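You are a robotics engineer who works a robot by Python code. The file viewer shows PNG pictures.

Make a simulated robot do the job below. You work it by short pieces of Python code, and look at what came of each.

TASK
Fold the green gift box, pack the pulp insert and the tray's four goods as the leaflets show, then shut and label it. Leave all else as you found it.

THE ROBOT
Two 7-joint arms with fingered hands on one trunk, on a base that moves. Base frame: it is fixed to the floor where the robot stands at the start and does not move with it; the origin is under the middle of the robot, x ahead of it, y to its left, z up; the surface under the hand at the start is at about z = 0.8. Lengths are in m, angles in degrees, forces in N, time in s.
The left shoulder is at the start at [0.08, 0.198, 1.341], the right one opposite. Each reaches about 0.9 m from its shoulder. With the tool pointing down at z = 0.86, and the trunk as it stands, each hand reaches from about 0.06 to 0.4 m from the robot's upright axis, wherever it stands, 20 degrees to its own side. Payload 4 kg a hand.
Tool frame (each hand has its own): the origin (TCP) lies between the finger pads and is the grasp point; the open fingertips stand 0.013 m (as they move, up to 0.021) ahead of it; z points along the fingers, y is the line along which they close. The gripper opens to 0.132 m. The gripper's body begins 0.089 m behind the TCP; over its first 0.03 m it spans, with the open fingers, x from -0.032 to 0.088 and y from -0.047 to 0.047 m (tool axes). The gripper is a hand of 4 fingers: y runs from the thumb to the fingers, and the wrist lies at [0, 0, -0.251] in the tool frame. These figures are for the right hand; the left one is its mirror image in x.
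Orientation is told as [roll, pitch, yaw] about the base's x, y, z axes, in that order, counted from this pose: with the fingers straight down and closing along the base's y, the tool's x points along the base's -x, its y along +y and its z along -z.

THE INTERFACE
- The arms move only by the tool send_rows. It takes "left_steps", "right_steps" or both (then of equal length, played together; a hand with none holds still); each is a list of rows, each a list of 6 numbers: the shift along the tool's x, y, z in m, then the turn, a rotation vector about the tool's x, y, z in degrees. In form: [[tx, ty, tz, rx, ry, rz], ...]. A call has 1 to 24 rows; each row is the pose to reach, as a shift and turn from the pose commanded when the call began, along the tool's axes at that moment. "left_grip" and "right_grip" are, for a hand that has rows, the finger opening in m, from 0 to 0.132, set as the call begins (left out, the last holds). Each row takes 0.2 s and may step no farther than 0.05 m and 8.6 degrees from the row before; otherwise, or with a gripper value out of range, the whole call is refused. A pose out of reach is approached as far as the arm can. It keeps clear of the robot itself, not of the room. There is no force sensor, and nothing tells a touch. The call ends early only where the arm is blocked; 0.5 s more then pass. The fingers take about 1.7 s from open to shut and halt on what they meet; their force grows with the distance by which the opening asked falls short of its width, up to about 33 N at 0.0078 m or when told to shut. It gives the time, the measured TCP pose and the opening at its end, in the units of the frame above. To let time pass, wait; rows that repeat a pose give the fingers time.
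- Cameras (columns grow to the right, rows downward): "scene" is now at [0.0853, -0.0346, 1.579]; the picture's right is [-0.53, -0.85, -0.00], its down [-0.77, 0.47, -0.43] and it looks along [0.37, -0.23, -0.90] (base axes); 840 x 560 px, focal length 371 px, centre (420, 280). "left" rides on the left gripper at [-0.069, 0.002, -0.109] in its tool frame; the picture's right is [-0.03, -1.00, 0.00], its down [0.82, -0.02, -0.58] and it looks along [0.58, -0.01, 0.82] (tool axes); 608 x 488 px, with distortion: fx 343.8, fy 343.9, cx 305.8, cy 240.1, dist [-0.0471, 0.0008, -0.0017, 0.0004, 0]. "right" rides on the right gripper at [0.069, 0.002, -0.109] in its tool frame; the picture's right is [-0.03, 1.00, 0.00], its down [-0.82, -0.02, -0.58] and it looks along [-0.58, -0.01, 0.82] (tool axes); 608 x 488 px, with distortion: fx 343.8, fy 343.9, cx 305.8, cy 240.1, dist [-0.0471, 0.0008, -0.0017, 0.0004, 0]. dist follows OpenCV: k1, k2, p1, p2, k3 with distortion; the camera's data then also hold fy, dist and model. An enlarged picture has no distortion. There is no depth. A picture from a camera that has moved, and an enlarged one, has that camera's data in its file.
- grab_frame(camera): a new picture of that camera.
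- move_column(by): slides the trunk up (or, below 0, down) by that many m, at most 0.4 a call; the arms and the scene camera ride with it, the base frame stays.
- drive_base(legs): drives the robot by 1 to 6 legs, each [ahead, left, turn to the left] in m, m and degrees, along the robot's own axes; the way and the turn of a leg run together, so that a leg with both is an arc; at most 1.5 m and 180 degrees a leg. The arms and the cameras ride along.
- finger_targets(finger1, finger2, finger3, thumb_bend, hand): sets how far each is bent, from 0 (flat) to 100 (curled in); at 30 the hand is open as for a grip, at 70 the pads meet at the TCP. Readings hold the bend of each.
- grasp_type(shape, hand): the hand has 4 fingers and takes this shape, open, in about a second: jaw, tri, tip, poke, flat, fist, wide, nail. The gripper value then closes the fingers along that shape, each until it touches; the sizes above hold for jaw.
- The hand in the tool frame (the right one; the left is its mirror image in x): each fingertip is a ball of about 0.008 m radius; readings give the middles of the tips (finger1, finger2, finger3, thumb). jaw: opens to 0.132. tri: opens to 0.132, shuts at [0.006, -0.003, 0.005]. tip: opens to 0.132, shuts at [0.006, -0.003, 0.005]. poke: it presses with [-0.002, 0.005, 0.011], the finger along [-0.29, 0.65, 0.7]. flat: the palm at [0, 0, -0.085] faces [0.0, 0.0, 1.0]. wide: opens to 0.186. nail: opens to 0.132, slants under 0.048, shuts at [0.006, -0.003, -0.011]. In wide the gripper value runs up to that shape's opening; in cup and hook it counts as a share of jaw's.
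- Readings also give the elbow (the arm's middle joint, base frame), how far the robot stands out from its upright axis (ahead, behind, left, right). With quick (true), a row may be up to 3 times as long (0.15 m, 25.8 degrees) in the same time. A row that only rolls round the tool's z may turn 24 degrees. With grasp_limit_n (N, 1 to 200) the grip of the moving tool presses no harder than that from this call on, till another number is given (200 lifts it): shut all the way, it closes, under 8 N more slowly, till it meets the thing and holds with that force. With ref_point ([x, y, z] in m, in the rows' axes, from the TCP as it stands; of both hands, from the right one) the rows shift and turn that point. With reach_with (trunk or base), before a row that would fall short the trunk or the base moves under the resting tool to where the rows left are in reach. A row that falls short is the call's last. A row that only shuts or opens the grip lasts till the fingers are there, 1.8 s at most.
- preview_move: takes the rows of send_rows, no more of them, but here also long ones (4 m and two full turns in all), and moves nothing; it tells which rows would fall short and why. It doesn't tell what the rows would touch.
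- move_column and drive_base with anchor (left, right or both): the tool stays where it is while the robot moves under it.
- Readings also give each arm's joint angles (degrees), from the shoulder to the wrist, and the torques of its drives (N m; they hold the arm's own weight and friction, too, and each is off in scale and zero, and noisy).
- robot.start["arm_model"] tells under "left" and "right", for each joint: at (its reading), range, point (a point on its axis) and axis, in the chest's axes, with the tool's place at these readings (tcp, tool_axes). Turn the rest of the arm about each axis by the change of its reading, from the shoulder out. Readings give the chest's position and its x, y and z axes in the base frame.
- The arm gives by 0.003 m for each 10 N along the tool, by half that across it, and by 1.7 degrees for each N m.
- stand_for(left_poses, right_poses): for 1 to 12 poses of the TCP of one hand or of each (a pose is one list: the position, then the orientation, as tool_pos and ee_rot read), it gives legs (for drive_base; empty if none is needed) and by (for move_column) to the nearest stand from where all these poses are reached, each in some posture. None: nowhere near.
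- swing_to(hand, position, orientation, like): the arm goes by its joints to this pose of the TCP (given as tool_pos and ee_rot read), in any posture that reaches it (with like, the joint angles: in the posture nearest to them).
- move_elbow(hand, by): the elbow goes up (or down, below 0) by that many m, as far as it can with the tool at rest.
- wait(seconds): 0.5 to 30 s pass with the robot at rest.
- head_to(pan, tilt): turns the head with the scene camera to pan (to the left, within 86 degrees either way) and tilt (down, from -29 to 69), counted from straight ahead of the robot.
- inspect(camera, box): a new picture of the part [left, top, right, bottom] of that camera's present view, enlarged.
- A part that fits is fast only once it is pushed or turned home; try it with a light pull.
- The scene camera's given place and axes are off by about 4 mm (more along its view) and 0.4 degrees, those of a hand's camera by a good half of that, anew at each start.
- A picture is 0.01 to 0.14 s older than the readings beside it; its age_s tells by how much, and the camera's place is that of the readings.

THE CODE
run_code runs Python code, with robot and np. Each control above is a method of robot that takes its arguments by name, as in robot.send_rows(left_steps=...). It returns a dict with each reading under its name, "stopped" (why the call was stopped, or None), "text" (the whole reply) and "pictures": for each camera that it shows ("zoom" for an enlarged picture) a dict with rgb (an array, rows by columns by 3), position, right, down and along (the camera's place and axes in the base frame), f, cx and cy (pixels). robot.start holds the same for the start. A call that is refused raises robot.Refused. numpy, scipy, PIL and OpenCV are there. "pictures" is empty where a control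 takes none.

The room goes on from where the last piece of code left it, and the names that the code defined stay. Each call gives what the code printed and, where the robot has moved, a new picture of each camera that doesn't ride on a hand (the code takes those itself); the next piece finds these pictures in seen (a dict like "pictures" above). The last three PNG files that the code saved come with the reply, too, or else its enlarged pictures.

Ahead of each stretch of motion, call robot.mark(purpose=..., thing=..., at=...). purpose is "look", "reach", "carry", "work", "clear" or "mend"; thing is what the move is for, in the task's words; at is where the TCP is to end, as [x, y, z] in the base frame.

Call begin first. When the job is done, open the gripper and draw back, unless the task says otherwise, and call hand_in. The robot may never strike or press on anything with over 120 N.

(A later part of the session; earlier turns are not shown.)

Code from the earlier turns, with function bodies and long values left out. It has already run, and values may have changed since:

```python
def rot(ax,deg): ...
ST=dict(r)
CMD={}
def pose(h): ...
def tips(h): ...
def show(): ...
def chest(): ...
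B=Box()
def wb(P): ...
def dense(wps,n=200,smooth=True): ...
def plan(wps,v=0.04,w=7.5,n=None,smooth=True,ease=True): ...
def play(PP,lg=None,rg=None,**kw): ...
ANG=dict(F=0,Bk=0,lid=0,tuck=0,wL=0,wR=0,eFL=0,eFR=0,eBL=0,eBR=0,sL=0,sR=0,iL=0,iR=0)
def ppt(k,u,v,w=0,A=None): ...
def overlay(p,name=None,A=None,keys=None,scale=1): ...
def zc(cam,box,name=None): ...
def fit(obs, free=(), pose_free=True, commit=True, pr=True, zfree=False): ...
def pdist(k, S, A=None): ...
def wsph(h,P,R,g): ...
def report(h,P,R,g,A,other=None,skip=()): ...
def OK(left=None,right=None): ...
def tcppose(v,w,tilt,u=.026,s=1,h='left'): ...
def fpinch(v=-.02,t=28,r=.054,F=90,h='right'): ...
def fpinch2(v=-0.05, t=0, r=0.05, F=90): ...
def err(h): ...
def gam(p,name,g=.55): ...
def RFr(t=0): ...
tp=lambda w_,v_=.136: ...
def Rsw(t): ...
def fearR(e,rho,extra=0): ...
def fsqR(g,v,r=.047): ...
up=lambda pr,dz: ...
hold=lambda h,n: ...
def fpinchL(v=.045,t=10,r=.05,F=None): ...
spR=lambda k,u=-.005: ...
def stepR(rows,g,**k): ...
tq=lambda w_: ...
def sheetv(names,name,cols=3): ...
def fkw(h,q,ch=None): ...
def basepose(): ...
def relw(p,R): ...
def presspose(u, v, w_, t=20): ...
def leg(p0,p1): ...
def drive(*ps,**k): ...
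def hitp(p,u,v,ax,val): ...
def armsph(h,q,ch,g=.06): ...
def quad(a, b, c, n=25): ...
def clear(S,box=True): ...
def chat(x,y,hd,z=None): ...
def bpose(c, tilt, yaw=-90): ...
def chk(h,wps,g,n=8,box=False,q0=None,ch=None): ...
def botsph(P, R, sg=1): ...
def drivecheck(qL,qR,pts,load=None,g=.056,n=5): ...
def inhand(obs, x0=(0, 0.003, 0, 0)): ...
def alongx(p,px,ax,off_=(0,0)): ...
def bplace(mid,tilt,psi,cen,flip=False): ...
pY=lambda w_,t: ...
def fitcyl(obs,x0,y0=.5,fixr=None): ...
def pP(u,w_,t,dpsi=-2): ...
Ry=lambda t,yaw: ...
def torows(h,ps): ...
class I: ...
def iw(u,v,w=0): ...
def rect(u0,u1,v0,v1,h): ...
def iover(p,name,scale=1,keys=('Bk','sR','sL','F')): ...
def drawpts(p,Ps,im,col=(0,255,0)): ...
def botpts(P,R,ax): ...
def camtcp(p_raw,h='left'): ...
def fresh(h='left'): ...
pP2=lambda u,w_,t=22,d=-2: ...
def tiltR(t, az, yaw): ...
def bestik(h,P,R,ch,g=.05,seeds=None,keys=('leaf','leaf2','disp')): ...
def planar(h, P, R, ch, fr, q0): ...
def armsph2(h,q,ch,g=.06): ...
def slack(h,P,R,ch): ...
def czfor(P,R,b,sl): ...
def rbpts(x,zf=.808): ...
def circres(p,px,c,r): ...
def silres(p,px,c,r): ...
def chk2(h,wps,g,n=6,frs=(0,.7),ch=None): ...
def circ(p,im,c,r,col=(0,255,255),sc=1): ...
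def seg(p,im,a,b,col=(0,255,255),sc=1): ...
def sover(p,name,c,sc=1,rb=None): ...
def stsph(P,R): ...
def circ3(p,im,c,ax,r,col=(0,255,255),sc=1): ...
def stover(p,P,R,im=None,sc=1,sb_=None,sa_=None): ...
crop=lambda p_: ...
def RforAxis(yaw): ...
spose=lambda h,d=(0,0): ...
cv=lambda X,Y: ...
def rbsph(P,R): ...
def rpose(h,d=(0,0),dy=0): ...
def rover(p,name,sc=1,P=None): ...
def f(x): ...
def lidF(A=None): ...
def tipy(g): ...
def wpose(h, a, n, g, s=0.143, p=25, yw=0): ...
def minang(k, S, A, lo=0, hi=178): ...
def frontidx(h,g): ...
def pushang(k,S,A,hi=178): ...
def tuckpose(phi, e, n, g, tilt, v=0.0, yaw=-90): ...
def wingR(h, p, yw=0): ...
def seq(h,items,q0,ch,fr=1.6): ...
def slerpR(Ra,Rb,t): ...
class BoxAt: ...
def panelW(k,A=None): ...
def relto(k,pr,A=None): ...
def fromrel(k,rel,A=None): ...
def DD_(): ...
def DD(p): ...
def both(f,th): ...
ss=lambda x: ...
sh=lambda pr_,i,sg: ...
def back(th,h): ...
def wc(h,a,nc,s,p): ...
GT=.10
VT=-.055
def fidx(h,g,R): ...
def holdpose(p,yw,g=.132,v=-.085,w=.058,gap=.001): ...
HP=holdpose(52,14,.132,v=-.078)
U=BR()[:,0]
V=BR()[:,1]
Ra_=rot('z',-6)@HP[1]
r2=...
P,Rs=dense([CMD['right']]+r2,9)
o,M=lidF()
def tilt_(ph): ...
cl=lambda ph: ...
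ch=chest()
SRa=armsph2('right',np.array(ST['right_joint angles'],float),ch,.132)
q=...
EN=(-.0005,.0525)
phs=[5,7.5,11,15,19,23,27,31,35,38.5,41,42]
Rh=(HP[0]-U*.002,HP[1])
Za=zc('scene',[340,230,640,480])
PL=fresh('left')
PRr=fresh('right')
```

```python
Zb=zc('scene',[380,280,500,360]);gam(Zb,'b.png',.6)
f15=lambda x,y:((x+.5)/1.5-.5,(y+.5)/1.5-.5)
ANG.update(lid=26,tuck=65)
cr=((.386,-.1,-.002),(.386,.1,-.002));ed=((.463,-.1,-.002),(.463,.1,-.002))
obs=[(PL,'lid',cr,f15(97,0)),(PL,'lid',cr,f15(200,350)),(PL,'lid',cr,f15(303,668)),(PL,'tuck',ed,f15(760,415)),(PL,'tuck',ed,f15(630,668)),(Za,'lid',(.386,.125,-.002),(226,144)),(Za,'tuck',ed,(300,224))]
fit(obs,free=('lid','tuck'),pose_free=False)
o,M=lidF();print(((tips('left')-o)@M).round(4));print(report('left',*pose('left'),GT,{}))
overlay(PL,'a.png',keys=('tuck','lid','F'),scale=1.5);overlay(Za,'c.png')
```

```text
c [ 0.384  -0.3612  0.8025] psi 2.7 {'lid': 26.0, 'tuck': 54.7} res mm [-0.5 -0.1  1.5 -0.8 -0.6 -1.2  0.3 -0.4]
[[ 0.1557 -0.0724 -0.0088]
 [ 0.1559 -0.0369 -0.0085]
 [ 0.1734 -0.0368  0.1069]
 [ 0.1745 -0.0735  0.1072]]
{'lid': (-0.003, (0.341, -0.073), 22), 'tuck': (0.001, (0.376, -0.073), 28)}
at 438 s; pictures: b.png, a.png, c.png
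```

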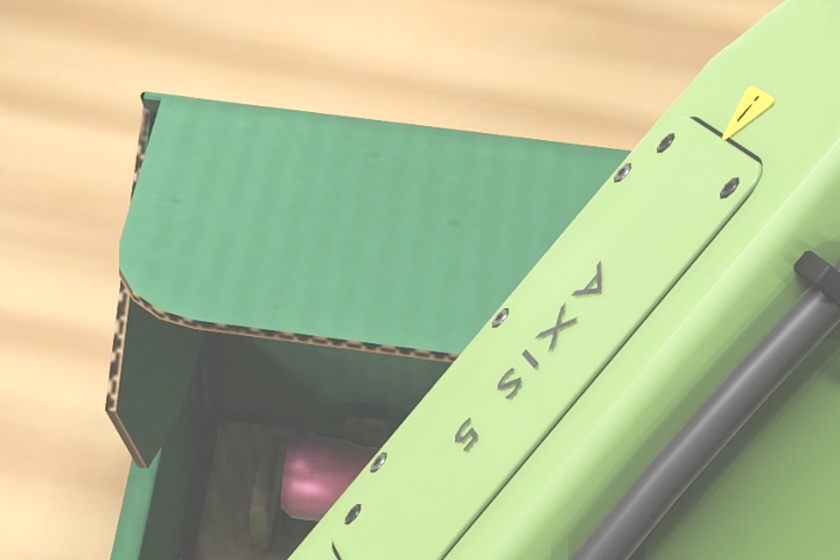

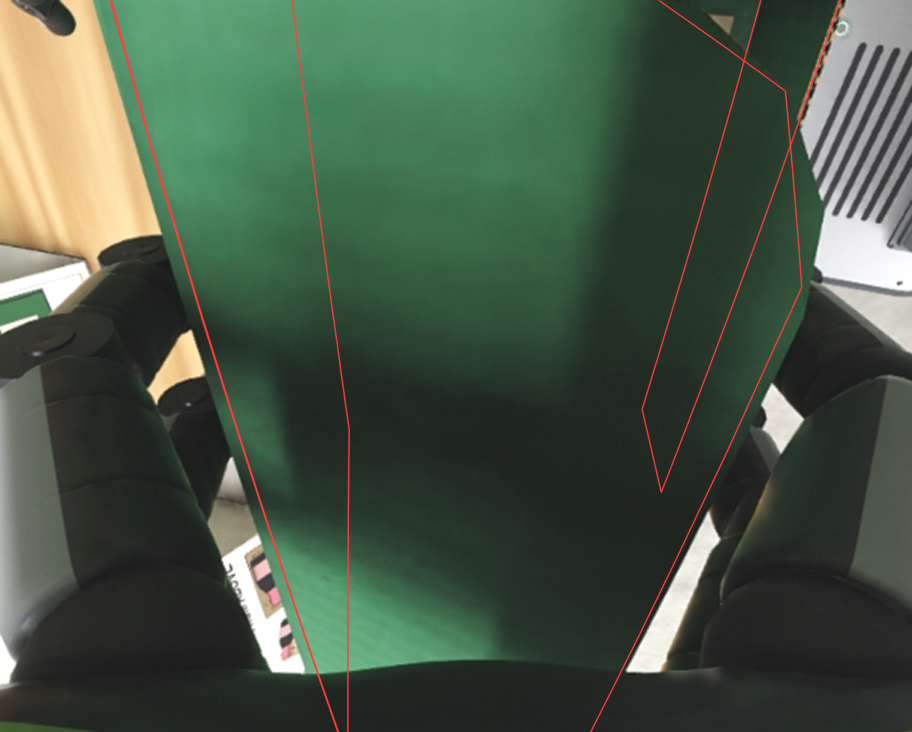

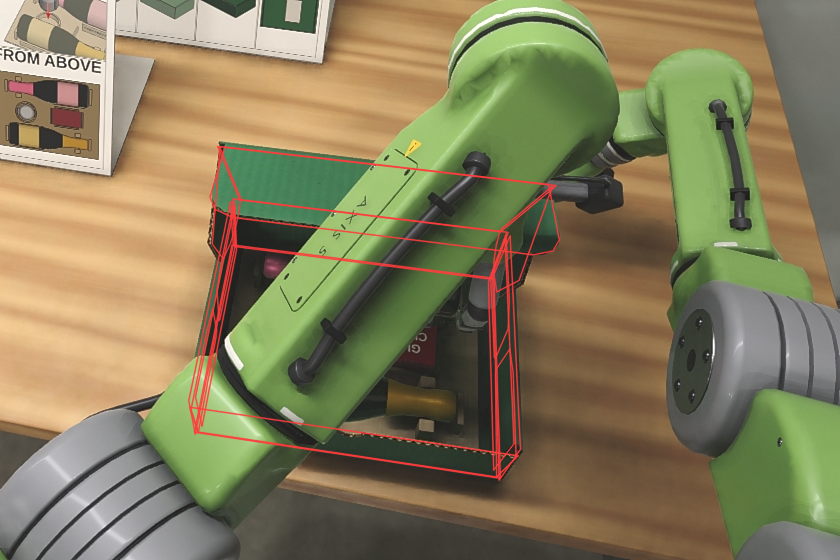

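```python
def strad(al,beta,sb_,nb=-.0105,g=GT,v=VT):
    # back fingertip on the lid's outer face at sb_; al = lid angle from upright; beta = slope of the tip line against the lid
    ph=al+90-ANG['Bk'];o,M=lidF({'lid':ph});R=rot('z',B.psi)@Ry(al-90+beta,-90);X=o+M@np.array([sb_,v,nb])
    return X-R@np.array([0,tipy(g),.005]),R
print(strad(22.2,81,.156,-.009)[0]-CMD['left'][0])
KP=[(22.2,81,.156),(40,60,.172),(52,44,.179),(57,30,.170),(58,26,.140),(58,31,.122),(58,33,.103),(66,33,.103),(74,33,.103)]
def kp(t): i=min(int(t),len(KP)-2);return np.array(KP[i])+(np.array(KP[i+1])-KP[i])*(t-i)
q=np.array(ST['left_joint angles'],float);ch=chest();SRa=armsph2('right',np.array(ST['right_joint angles'],float),ch,.132)
for t in np.arange(0,8.01,.5):
    x=kp(t);pr=strad(*x);A={'lid':x[0]+3.8,'tuck':55};S=wsph('left',*pr,GT);fi,oi=fidx('left',GT,pr[1])
    if t>3.6: A['tuck']=max(55,pushang('tuck',S[fi],A,hi=125))
    q,e=planar('left',*pr,ch,1.8,q);SL=armsph2('left',q,ch,GT)
    print(t,x.round(3),pr[0].round(3),q.round(0),'arms',(np.linalg.norm(SL[:,None,:3]-SRa[None,:,:3],axis=2)-SL[:,None,3]-SRa[None,:,3]).min().round(3),'tuck',A['tuck'],'front',pdist('tuck',S[fi],A)[0].min().round(3),'oth',pdist('tuck',S[oi],A)[0].min().round(3),'lid',pdist('lid',S,A)[0].min().round(3),'F',pdist('F',S,A)[0].min().round(3))
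```

```text
[ 0.0008  0.     -0.002 ]
0.0 [22.2   81.     0.156] [ 0.386 -0.416  1.025] [ -36.  -10.   83.   46.   44. -139.   90.] arms 0.045 tuck 55 front 0.004 oth 0.003 lid -0.0 F 0.125
0.5 [31.1   70.5    0.164] [ 0.36  -0.417  1.024] [ -38.  -15.   86.   48.   48. -143.   94.] arms 0.035 tuck 55 front 0.006 oth 0.009 lid -0.0 F 0.116
1.0 [40.    60.     0.172] [ 0.333 -0.419  1.018] [ -40.  -20.   89.   50.   50. -145.   98.] arms 0.026 tuck 55 front 0.005 oth 0.011 lid -0.0 F 0.109
1.5 [46.    52.     0.176] [ 0.316 -0.419  1.011] [ -41.  -23.   90.   50.   53. -146.  101.] arms 0.019 tuck 55 front 0.006 oth 0.012 lid -0.0 F 0.105
2.0 [52.    44.     0.179] [ 0.301 -0.42   1.002] [ -42.  -25.   91.   51.   55. -147.  103.] arms 0.015 tuck 55 front 0.01 oth 0.011 lid -0.0 F 0.102
2.5 [54.5   37.     0.174] [ 0.3   -0.42   0.998] [ -40.  -21.   88.   49.   64. -154.  108.] arms 0.02 tuck 55 front 0.013 oth 0.016 lid -0.0 F 0.103
3.0 [57.   30.    0.17] [ 0.299 -0.42   0.994] [ -38.  -16.   85.   47.   76. -163.  116.] arms 0.023 tuck 55 front 0.02 oth 0.021 lid -0.0 F 0.104
3.5 [57.5   28.     0.155] [ 0.311 -0.42   0.986] [ -36.  -12.   81.   45.   76. -163.  114.] arms 0.026 tuck 55 front 0.011 oth 0.034 lid -0.0 F 0.095
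4.0 [58.   26.    0.14] [ 0.323 -0.419  0.979] [ -35.   -8.   78.   43.   76. -162.  112.] arms 0.03 tuck 55 front 0.003 oth 0.047 lid -0.0 F 0.087
4.5 [58.    28.5    0.131] [ 0.33  -0.419  0.971] [ -35.   -9.   78.   43.   67. -153.  104.] arms 0.031 tuck 65.0 front 0.001 oth 0.053 lid -0.0 F 0.076
5.0 [58.    31.     0.122] [ 0.338 -0.418  0.964] [ -35.  -10.   78.   43.   59. -146.   98.] arms 0.032 tuck 78.0 front 0.001 oth 0.057 lid -0.0 F 0.066
5.5 [58.    32.     0.112] [ 0.346 -0.418  0.958] [ -35.  -10.   77.   43.   56. -143.   94.] arms 0.033 tuck 90.0 front 0.001 oth 0.051 lid -0.0 F 0.06
6.0 [58.    33.     0.103] [ 0.354 -0.418  0.952] [ -35.   -9.   76.   42.   53. -139.   91.] arms 0.035 tuck 101.0 front 0.001 oth 0.044 lid -0.0 F 0.055
6.5 [62.    33.     0.103] [ 0.349 -0.418  0.942] [ -37.  -15.   79.   44.   45. -132.   87.] arms 0.036 tuck 101.0 front 0.001 oth 0.044 lid -0.0 F 0.041
7.0 [66.    33.     0.103] [ 0.346 -0.418  0.932] [ -38.  -20.   82.   45.   37. -124.   84.] arms 0.039 tuck 101.0 front 0.001 oth 0.044 lid -0.0 F 0.026
7.5 [70.    33.     0.103] [ 0.343 -0.418  0.921] [ -40.  -25.   84.   46.   30. -117.   81.] arms 0.044 tuck 101.0 front 0.001 oth 0.044 lid -0.0 F 0.012
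8.0 [74.    33.     0.103] [ 0.341 -0.418  0.911] [ -42.  -30.   85.   47.   23. -110.   80.] arms 0.04 tuck 101.0 front 0.001 oth 0.044 lid -0.0 F 0.002
at 438 s; pictures: none, as the robot has not moved
```

```python
def strad(al,beta,sb_,roll=8,nb=-.0105,g=GT,v=VT):
    ph=al+90-ANG['Bk'];o,M=lidF({'lid':ph});R=rot('z',B.psi)@rot('x',-roll)@Ry(al-90+beta,-90);X=o+M@np.array([sb_,v,nb])
    P=X-R@np.array([0,tipy(g),.005]);dn=abs(.018*(R[:,0]@M[:,2]));return P-M[:,2]*dn,R
print(strad(22.2,81,.156,8)[1][:,2])
KP=[(22.6,81,.156,0),(40,60,.172,5),(53,44,.179,8),(58,32,.172,8),(59,28.5,.146,8),(59,32,.123,7),(59,34,.104,6),(66,33.5,.103,3),(73,33,.103,0)]
q=np.array(ST['left_joint angles'],float)
for t in np.arange(0,8.01,.5):
    x=kp(t);pr=strad(*x);A={'lid':x[0]+3.8,'tuck':55};S=wsph('left',*pr,GT);fi,oi=fidx('left',GT,pr[1])
    if t>3.6: A['tuck']=max(55,pushang('tuck',S[fi],A,hi=125))
    q,e=planar('left',*pr,ch,1.8,q);SL=armsph2('left',q,ch,GT);d,X=pdist('tuck',S[fi],A)
    print(t,x.round(3),pr[0].round(3),q.round(0),'arms',(np.linalg.norm(SL[:,None,:3]-SRa[None,:,:3],axis=2)-SL[:,None,3]-SRa[None,:,3]).min().round(3),'tuck',A['tuck'],'front',d.min().round(3),'d',(X[d.argmin(),0]-.386).round(3),'lid',pdist('lid',S,A)[0].min().round(3),'F',pdist('F',S,A)[0].min().round(3))
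print(OK(left=[strad(*k) for k in KP[1:]]))
```

```text
[ 0.2344 -0.1248 -0.9641]
0.0 [22.6   81.     0.156  0.   ] [ 0.385 -0.416  1.024] [ -37.  -11.   83.   46.   43. -138.   89.] arms 0.044 tuck 55 front 0.004 d 0.094 lid -0.0 F 0.123
0.5 [31.3   70.5    0.164  2.5  ] [ 0.36  -0.418  1.024] [ -37.  -18.   88.   49.   47. -139.   92.] arms 0.04 tuck 55 front 0.006 d 0.096 lid -0.0 F 0.115
1.0 [40.    60.     0.172  5.   ] [ 0.334 -0.419  1.019] [ -38.  -25.   92.   51.   49. -138.   93.] arms 0.034 tuck 55 front 0.004 d 0.093 lid -0.0 F 0.108
1.5 [46.5   52.     0.176  6.5  ] [ 0.316 -0.42   1.01 ] [ -38.  -30.   94.   54.   50. -136.   93.] arms 0.03 tuck 55 front 0.005 d 0.092 lid -0.0 F 0.102
2.0 [53.    44.     0.179  8.   ] [ 0.3  -0.42  1.  ] [ -38.  -34.   94.   57.   51. -135.   93.] arms 0.028 tuck 55 front 0.009 d 0.093 lid -0.0 F 0.097
2.5 [55.5   38.     0.176  8.   ] [ 0.298 -0.42   0.996] [ -37.  -32.   94.   53.   56. -138.   94.] arms 0.031 tuck 55 front 0.011 d 0.088 lid -0.0 F 0.097
3.0 [58.    32.     0.172  8.   ] [ 0.296 -0.42   0.991] [ -35.  -29.   92.   51.   62. -142.   96.] arms 0.035 tuck 55 front 0.017 d 0.082 lid -0.0 F 0.097
3.5 [58.5   30.25   0.159  8.   ] [ 0.307 -0.419  0.985] [ -34.  -25.   89.   50.   63. -142.   96.] arms 0.041 tuck 55 front 0.009 d 0.073 lid -0.0 F 0.088
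4.0 [59.    28.5    0.146  8.   ] [ 0.317 -0.418  0.978] [ -33.  -21.   86.   48.   64. -143.   95.] arms 0.044 tuck 55 front 0.002 d 0.064 lid -0.0 F 0.081
4.5 [59.    30.25   0.134  7.5  ] [ 0.327 -0.418  0.97 ] [ -33.  -20.   85.   47.   60. -138.   91.] arms 0.045 tuck 66.0 front 0.001 d 0.058 lid -0.0 F 0.07
5.0 [59.    32.     0.123  7.   ] [ 0.336 -0.418  0.962] [ -33.  -19.   84.   47.   55. -134.   88.] arms 0.045 tuck 79.0 front 0.0 d 0.055 lid -0.0 F 0.06
5.5 [59.    33.     0.113  6.5  ] [ 0.344 -0.418  0.956] [ -33.  -18.   83.   46.   53. -132.   86.] arms 0.046 tuck 91.0 front 0.001 d 0.053 lid -0.0 F 0.054
6.0 [59.    34.     0.104  6.   ] [ 0.353 -0.417  0.95 ] [ -33.  -17.   81.   45.   50. -130.   84.] arms 0.046 tuck 102.0 front 0.001 d 0.054 lid -0.0 F 0.05
6.5 [62.5   33.75   0.104  4.5  ] [ 0.349 -0.418  0.941] [ -35.  -20.   83.   46.   43. -125.   82.] arms 0.044 tuck 102.0 front 0.001 d 0.054 lid -0.0 F 0.037
7.0 [66.    33.5    0.103  3.   ] [ 0.346 -0.418  0.932] [ -37.  -24.   84.   46.   37. -120.   81.] arms 0.043 tuck 102.0 front 0.001 d 0.053 lid -0.0 F 0.025
7.5 [69.5   33.25   0.103  1.5  ] [ 0.343 -0.418  0.923] [ -40.  -26.   84.   47.   31. -116.   80.] arms 0.045 tuck 101.0 front 0.0 d 0.053 lid -0.0 F 0.014
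8.0 [73.    33.     0.103  0.   ] [ 0.341 -0.418  0.913] [ -42.  -29.   85.   47.   25. -111.   80.] arms 0.041 tuck 101.0 front 0.001 d 0.053 lid -0.0 F 0.004
every row is in reach
True
at 438 s; pictures: scene
```

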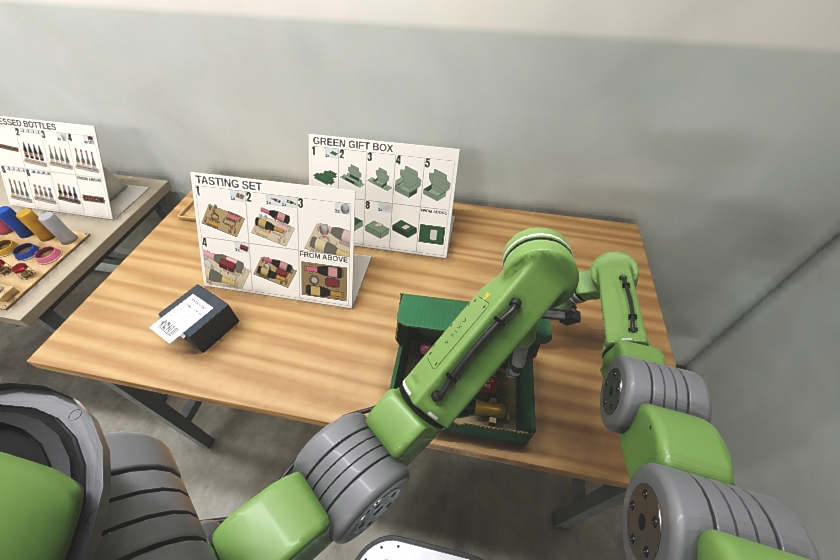

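```python
robot.mark(purpose='mend',thing='lid of the green gift box',at=list(map(float,strad(*KP[6])[0])))
pl=[strad(*kp(t)) for t in(.1,.28,.48,.68,.86,1.0)]
r=play(dict(left=pl,right=hold('right',len(pl))),GT,.132);show();print(ST['left_fingertips'])
ANG['lid']=43.8
Za=zc('scene',[340,230,640,480]);overlay(Za,'a.png')
Zb=zc('scene',[370,290,490,370]);gam(Zb,'b.png',.6)
PL=fresh('left');overlay(PL,'c.png',keys=('tuck','lid','F'),scale=1.5)
```

```text
left [ 0.3336 -0.4169  1.0172] [10.2, -4.4, -87.4] grip 0.1006 err [-0.0001  0.0021 -0.0015] q [-37.8, -23.6, 87.2, 57.2, 52.1, -142.3, 95.8]
right [ 0.58   -0.4626  0.8523] [0.3, 38.3, -101.3] grip 0.1309 err [ 0.0016  0.0023 -0.0011] q [5.1, 42.7, 10.9, 26.1, 67.0, -93.6, 25.8]
base [-0.0934, -0.359, -0.6] chest [-0.0908, -0.3593, 1.3345] stopped None t 439.3
[[-0.0182, 0.0569, 0.0058], [0.0177, 0.0586, 0.0049], [0.0177, -0.0583, 0.0064], [-0.019, -0.0587, 0.0051]]
at 439 s; pictures: scene, a.png, b.png, c.png
```

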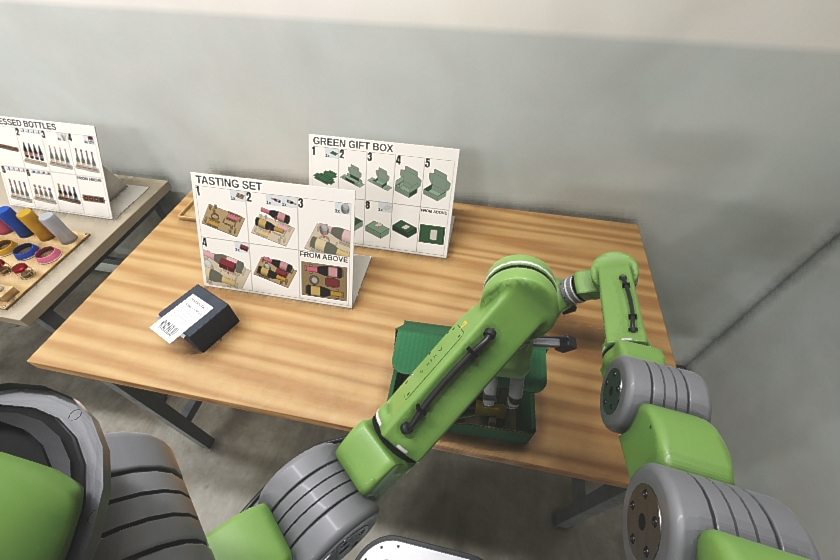

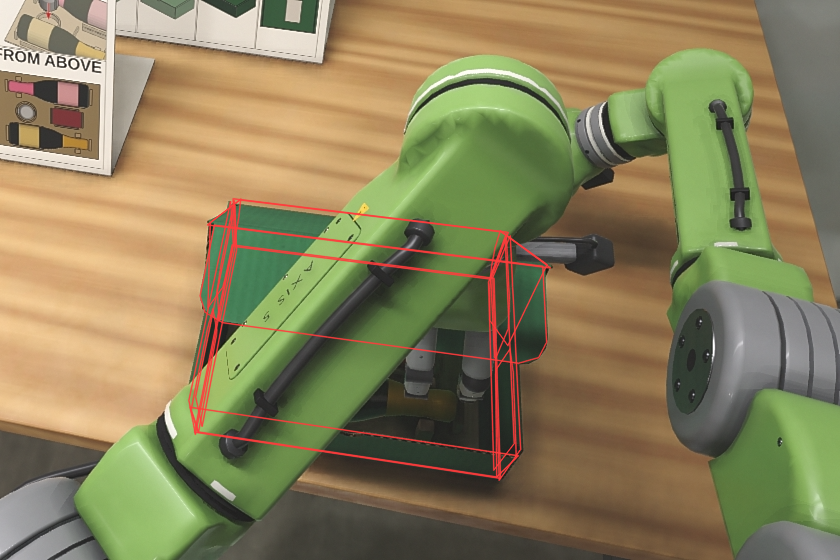

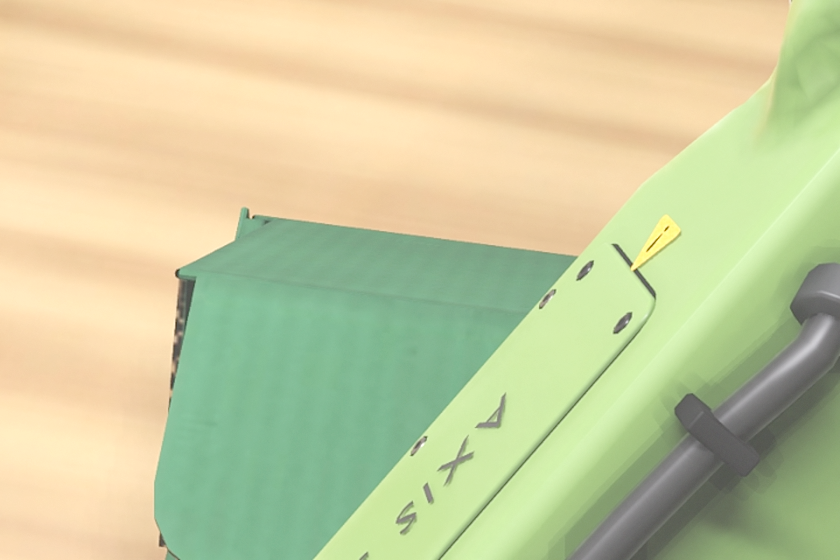

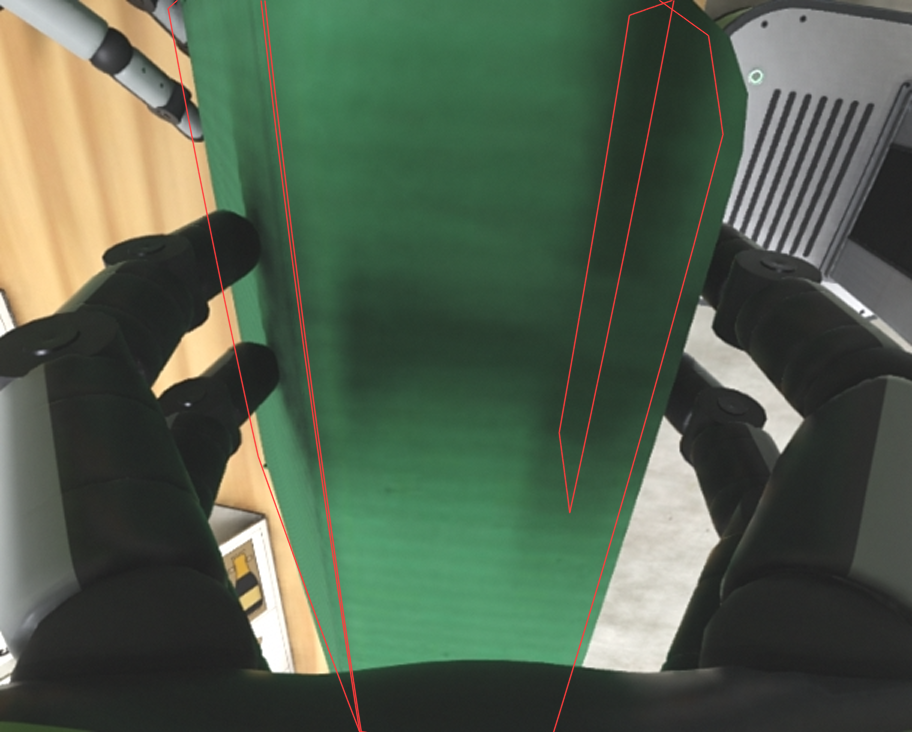

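```python
KP[2]=(53,44,.184,8);KP[3]=(58,32,.176,8)
pl=[strad(*kp(t)) for t in(1.12,1.35,1.58,1.8,2.05,2.35,2.65,2.88,3.0)]
r=play(dict(left=pl,right=hold('right',len(pl))),GT,.132);show();print(ST['left_fingertips'])
ANG['lid']=61.8
Za=zc('scene',[340,260,640,490]);overlay(Za,'a.png')
Zb=zc('scene',[370,300,490,440]);gam(Zb,'b.png',.6)
PL=fresh('left');overlay(PL,'c.png',keys=('tuck','lid','F'),scale=1.5)
```

```text
left [ 0.2934 -0.4185  0.9915] [0.5, -7.4, -87.4] grip 0.0993 err [ 0.0003  0.0013 -0.0019] q [-36.0, -28.2, 88.6, 56.9, 64.7, -146.4, 100.6]
right [ 0.5797 -0.4626  0.8525] [0.3, 38.3, -101.3] grip 0.1309 err [ 0.0013  0.0023 -0.0009] q [5.1, 42.2, 12.2, 25.7, 67.1, -93.9, 26.1]
base [-0.0934, -0.359, -0.6] chest [-0.0909, -0.3602, 1.333] stopped None t 442.1
[[-0.0182, 0.0579, 0.0046], [0.0189, 0.0578, 0.0048], [0.0177, -0.0583, 0.0064], [-0.019, -0.0587, 0.0051]]
at 442 s; pictures: scene, a.png, b.png, c.png
```

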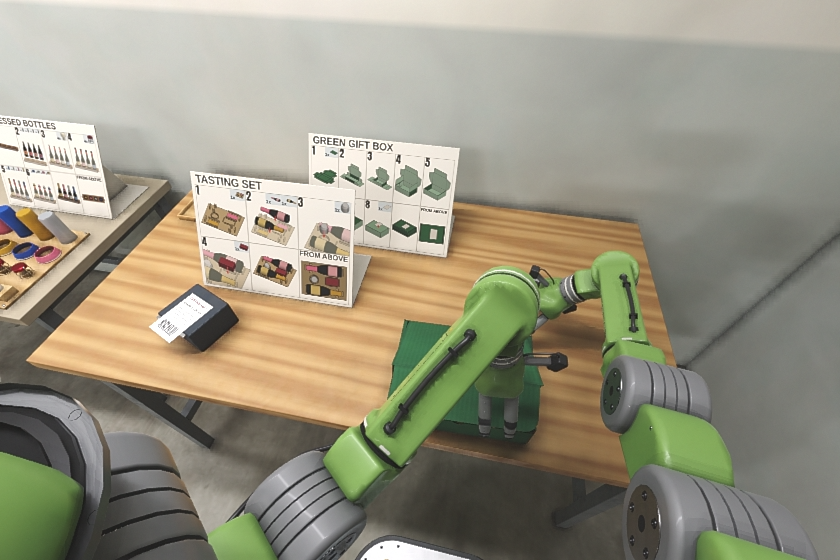

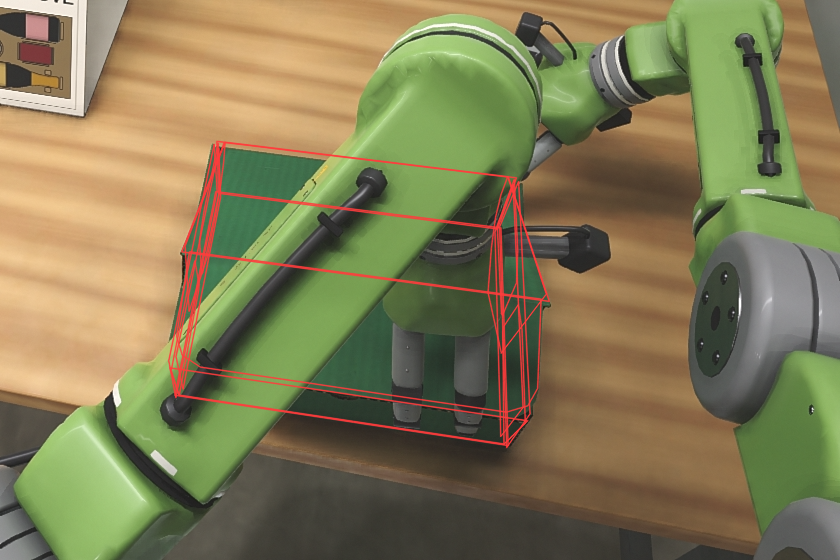

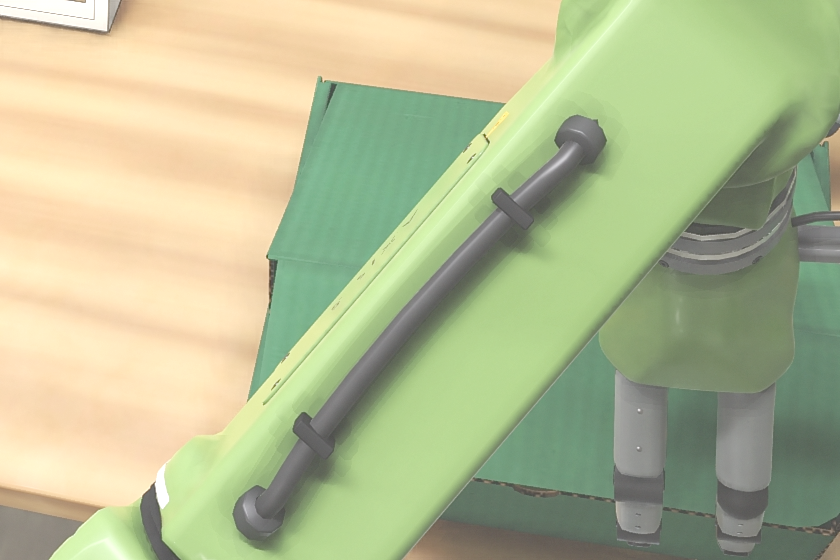

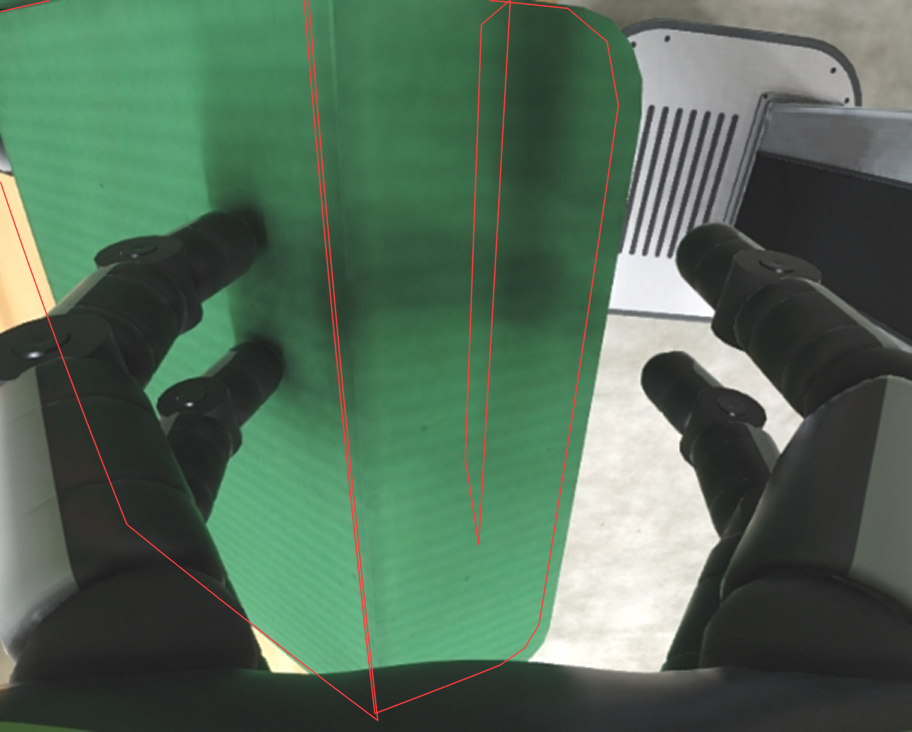

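```python
robot.mark(purpose='work',thing='tuck flap of the green gift box',at=list(map(float,strad(*KP[6])[0])))
pl=[strad(*kp(t)) for t in(3.25,3.65,4.05,4.45,4.85,5.25,5.6,5.85,6.0)]
r=play(dict(left=pl,right=hold('right',len(pl))),GT,.132);show();print(ST['left_fingertips'])
ANG['lid']=62.8;ANG['tuck']=102
Za=zc('scene',[340,260,640,490]);overlay(Za,'a.png')
Zb=zc('scene',[440,370,560,460]);gam(Zb,'b.png',.55)
PL=fresh('left');overlay(PL,'c.png',keys=('tuck','lid','F'),scale=1.5)
```

```text
left [ 0.3518 -0.4153  0.9483] [2.8, -5.6, -87.4] grip 0.1008 err [-0.0007  0.0022 -0.0021] q [-32.5, -14.3, 73.0, 54.1, 54.4, -136.5, 88.5]
right [ 0.5794 -0.4632  0.8531] [0.4, 38.3, -101.3] grip 0.1309 err [ 0.001   0.0017 -0.0003] q [5.1, 42.2, 12.1, 25.7, 67.0, -93.9, 26.1]
base [-0.0935, -0.359, -0.6] chest [-0.0913, -0.3601, 1.333] stopped None t 444.4
[[-0.0182, 0.0579, 0.0046], [0.0189, 0.0578, 0.0048], [0.0175, -0.0592, 0.005], [-0.0178, -0.0579, 0.0066]]
at 444 s; pictures: scene, a.png, b.png, c.png
```

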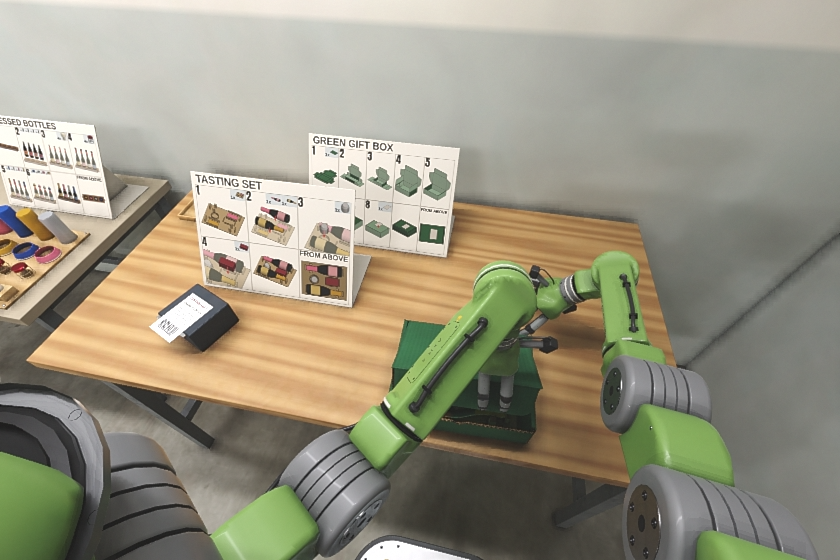

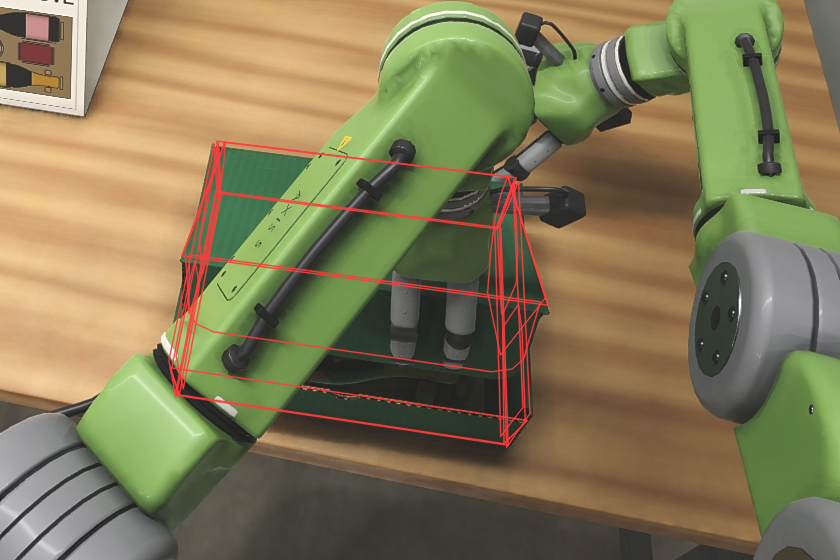

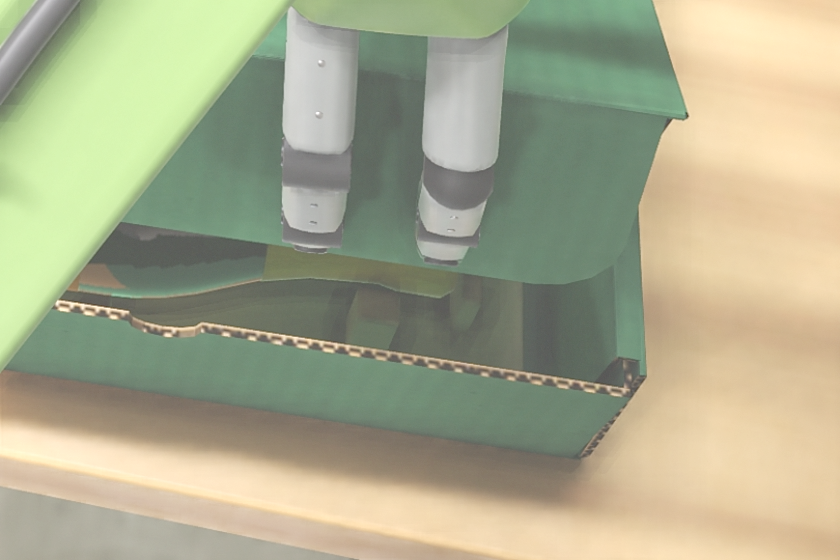

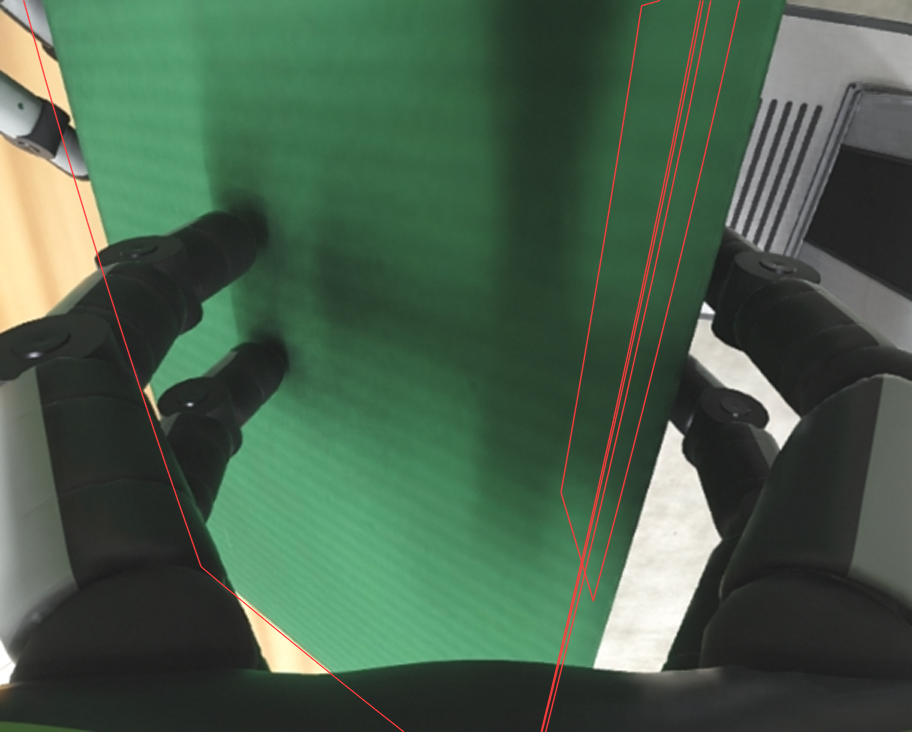

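```python
robot.mark(purpose='work',thing='lid of the green gift box',at=list(map(float,strad(90,3,.118,0)[0])))
pl=[strad(*kp(t)) for t in(6.2,6.6,7.0,7.4,7.75,7.95)]
r=play(dict(left=pl,right=hold('right',len(pl))),GT,.132);show();print(ST['left_fingertips'])
ANG['lid']=76.4
Za=zc('scene',[340,260,640,490]);overlay(Za,'a.png')
Zb=zc('scene',[440,370,560,460]);gam(Zb,'b.png',.55)
PL=fresh('left');overlay(PL,'c.png',keys=('tuck','lid','F'),scale=1.5)
```

```text
left [ 0.3417 -0.4163  0.9127] [15.7, 0.0, -87.2] grip 0.0996 err [ 0.0002  0.0019 -0.0016] q [-41.5, -19.4, 62.2, 68.9, 32.5, -124.9, 85.6]
right [ 0.5795 -0.4634  0.8531] [0.3, 38.3, -101.3] grip 0.1309 err [ 0.0011  0.0015 -0.0003] q [5.1, 42.1, 13.0, 24.8, 67.0, -93.7, 25.9]
base [-0.0934, -0.3591, -0.6] chest [-0.0902, -0.3599, 1.3326] stopped None t 446.1
[[-0.0183, 0.0591, 0.0052], [0.0178, 0.0593, 0.0046], [0.0181, -0.0588, 0.0046], [-0.018, -0.0574, 0.0047]]
at 446 s; pictures: scene, a.png, b.png, c.png
```

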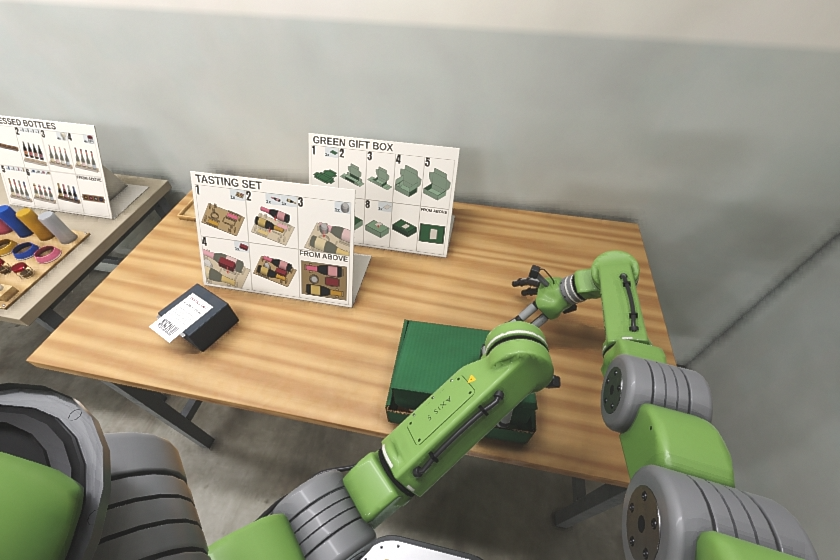

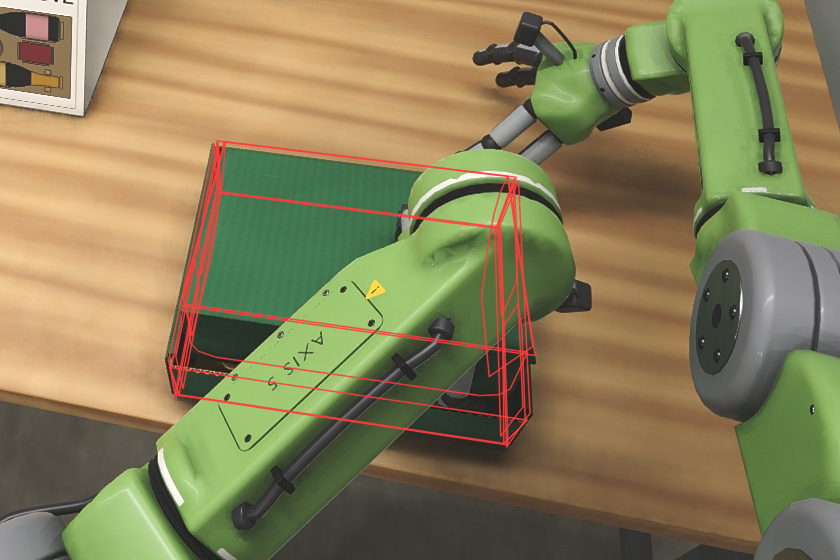

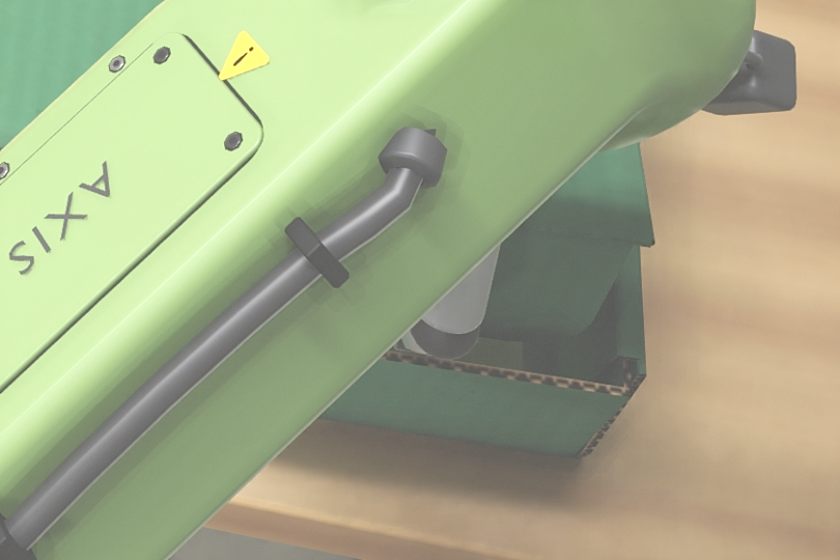

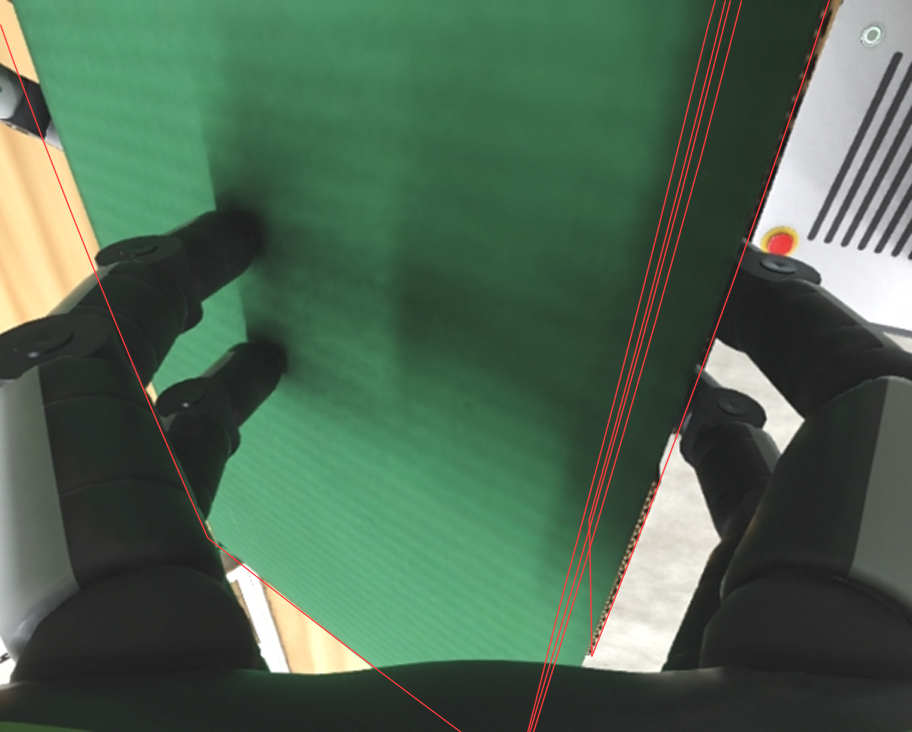

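```python
FP=[(73.5,30,.106),(75.5,26,.110),(78,21.5,.114),(81,16,.117),(84,10.5,.118),(86.5,6,.118),(88.5,3,.118)]
pl=[strad(*x,0) for x in FP]
for x,pr in zip(FP,pl):
    S=wsph('left',*pr,GT);fi,oi=fidx('left',GT,pr[1]);A={'Bk':91,'lid':x[0]-1+.9*(90-x[0])/17,'tuck':95}
    print(x,pr[0].round(3),'F',pdist('F',S,A)[0].min().round(3),'lid front',pdist('lid',S[fi],A)[0].min().round(3),'tuck',pdist('tuck',S[fi],A)[0].min().round(3))
if OK(left=pl):
    r=play(dict(left=pl,right=hold('right',len(pl))),GT,.132);show();print(ST['left_fingertips'])
    ANG.update(Bk=90,lid=88.5,tuck=88)
    Za=zc('scene',[340,260,640,490]);gam(Za,'a.png',.7)
    PL=fresh('left');overlay(PL,'c.png',keys=('tuck','lid','F'),scale=1.5);print(wb(tips('left')).round(4))
```

```text
(73.5, 30, 0.106) [ 0.338 -0.418  0.916] F 0.005 lid front 0.009 tuck -0.006
(75.5, 26, 0.11) [ 0.332 -0.419  0.915] F 0.005 lid front 0.011 tuck 0.001
(78, 21.5, 0.114) [ 0.327 -0.419  0.914] F 0.007 lid front 0.013 tuck 0.008
(81, 16, 0.117) [ 0.322 -0.419  0.911] F 0.009 lid front 0.015 tuck 0.013
(84, 10.5, 0.118) [ 0.32  -0.419  0.908] F 0.01 lid front 0.016 tuck 0.016
(86.5, 6, 0.118) [ 0.319 -0.419  0.904] F 0.01 lid front 0.017 tuck 0.016
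(88.5, 3, 0.118) [ 0.318 -0.419  0.901] F 0.01 lid front 0.017 tuck 0.017
every row is in reach
left [ 0.319  -0.4171  0.8996] [1.8, 0.5, -87.3] grip 0.0995 err [ 0.0007  0.0022 -0.0018] q [-37.9, -16.0, 67.4, 56.1, 48.9, -135.1, 91.3]
right [ 0.5798 -0.4635  0.8528] [0.3, 38.3, -101.3] grip 0.1309 err [ 0.0014  0.0014 -0.0006] q [5.1, 41.9, 13.2, 24.9, 67.0, -93.8, 26.0]
base [-0.0935, -0.359, -0.6] chest [-0.0905, -0.3602, 1.332] stopped None t 447.9
[[-0.0183, 0.0591, 0.0052], [0.0178, 0.0593, 0.0046], [0.0181, -0.0588, 0.0046], [-0.018, -0.0574, 0.0047]]
[[-0.0096 -0.0713  0.0932]
 [-0.0094 -0.0352  0.0941]
 [-0.1274 -0.0347  0.0909]
 [-0.1261 -0.0708  0.0906]]
at 448 s; pictures: scene, a.png, c.png
```

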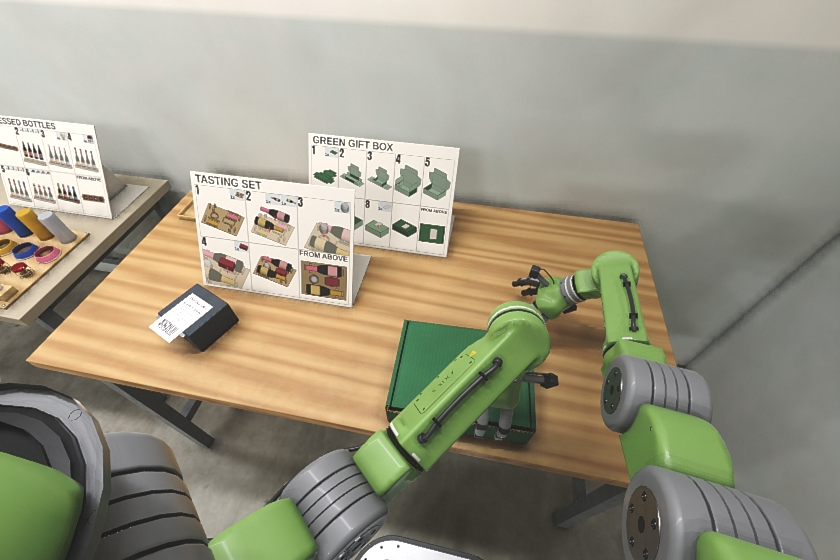

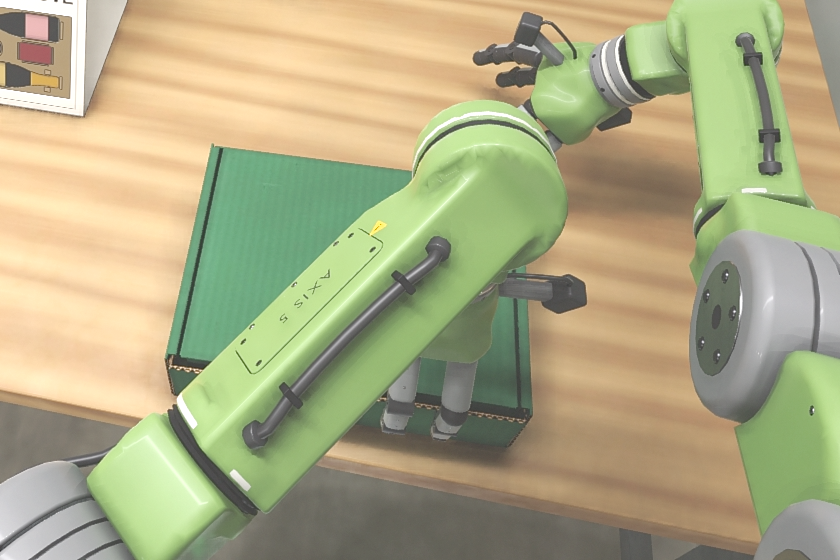

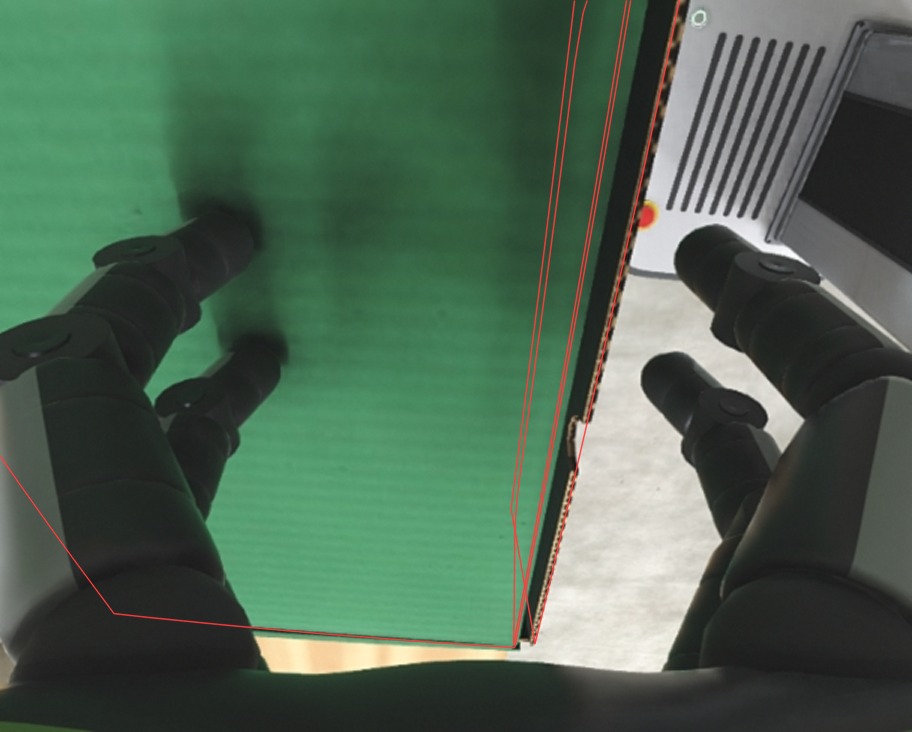

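```python
a=CMD['left'];pl=[up(a,-.0015),up(a,-.003),up(a,-.004)]
r=play(dict(left=pl,right=hold('right',len(pl))),GT,.132);show();print(ST['left_fingertips'])
PL=fresh('left');print(pose('left')[0]-CMD['left'][0],wb(tips('left')).round(4))
Za=zc('scene',[375,385,435,440]);gam(Za,'a.png',.6)
Zb=zc('scene',[495,395,555,450]);gam(Zb,'b.png',.6)
```

```text
left [ 0.3176 -0.4161  0.8958] [1.7, 0.3, -87.3] grip 0.0995 err [-0.0007  0.0032 -0.0016] q [-37.9, -15.9, 66.7, 56.3, 48.3, -134.2, 90.8]
right [ 0.5797 -0.4633  0.853 ] [0.3, 38.3, -101.3] grip 0.1309 err [ 0.0013  0.0016 -0.0004] q [5.1, 41.9, 13.2, 24.9, 67.0, -93.8, 26.0]
base [-0.0934, -0.359, -0.6] chest [-0.0906, -0.3599, 1.332] stopped None t 448.7
[[-0.018, 0.0587, 0.0047], [0.0186, 0.0583, 0.0045], [0.0181, -0.0588, 0.0046], [-0.018, -0.0574, 0.0047]]
[-0.0021  0.0037 -0.0017] [[-0.0114 -0.0691  0.0901]
 [-0.0118 -0.0325  0.0905]
 [-0.1289 -0.0331  0.0869]
 [-0.1274 -0.0692  0.0866]]
at 449 s; pictures: scene, a.png, b.png
```

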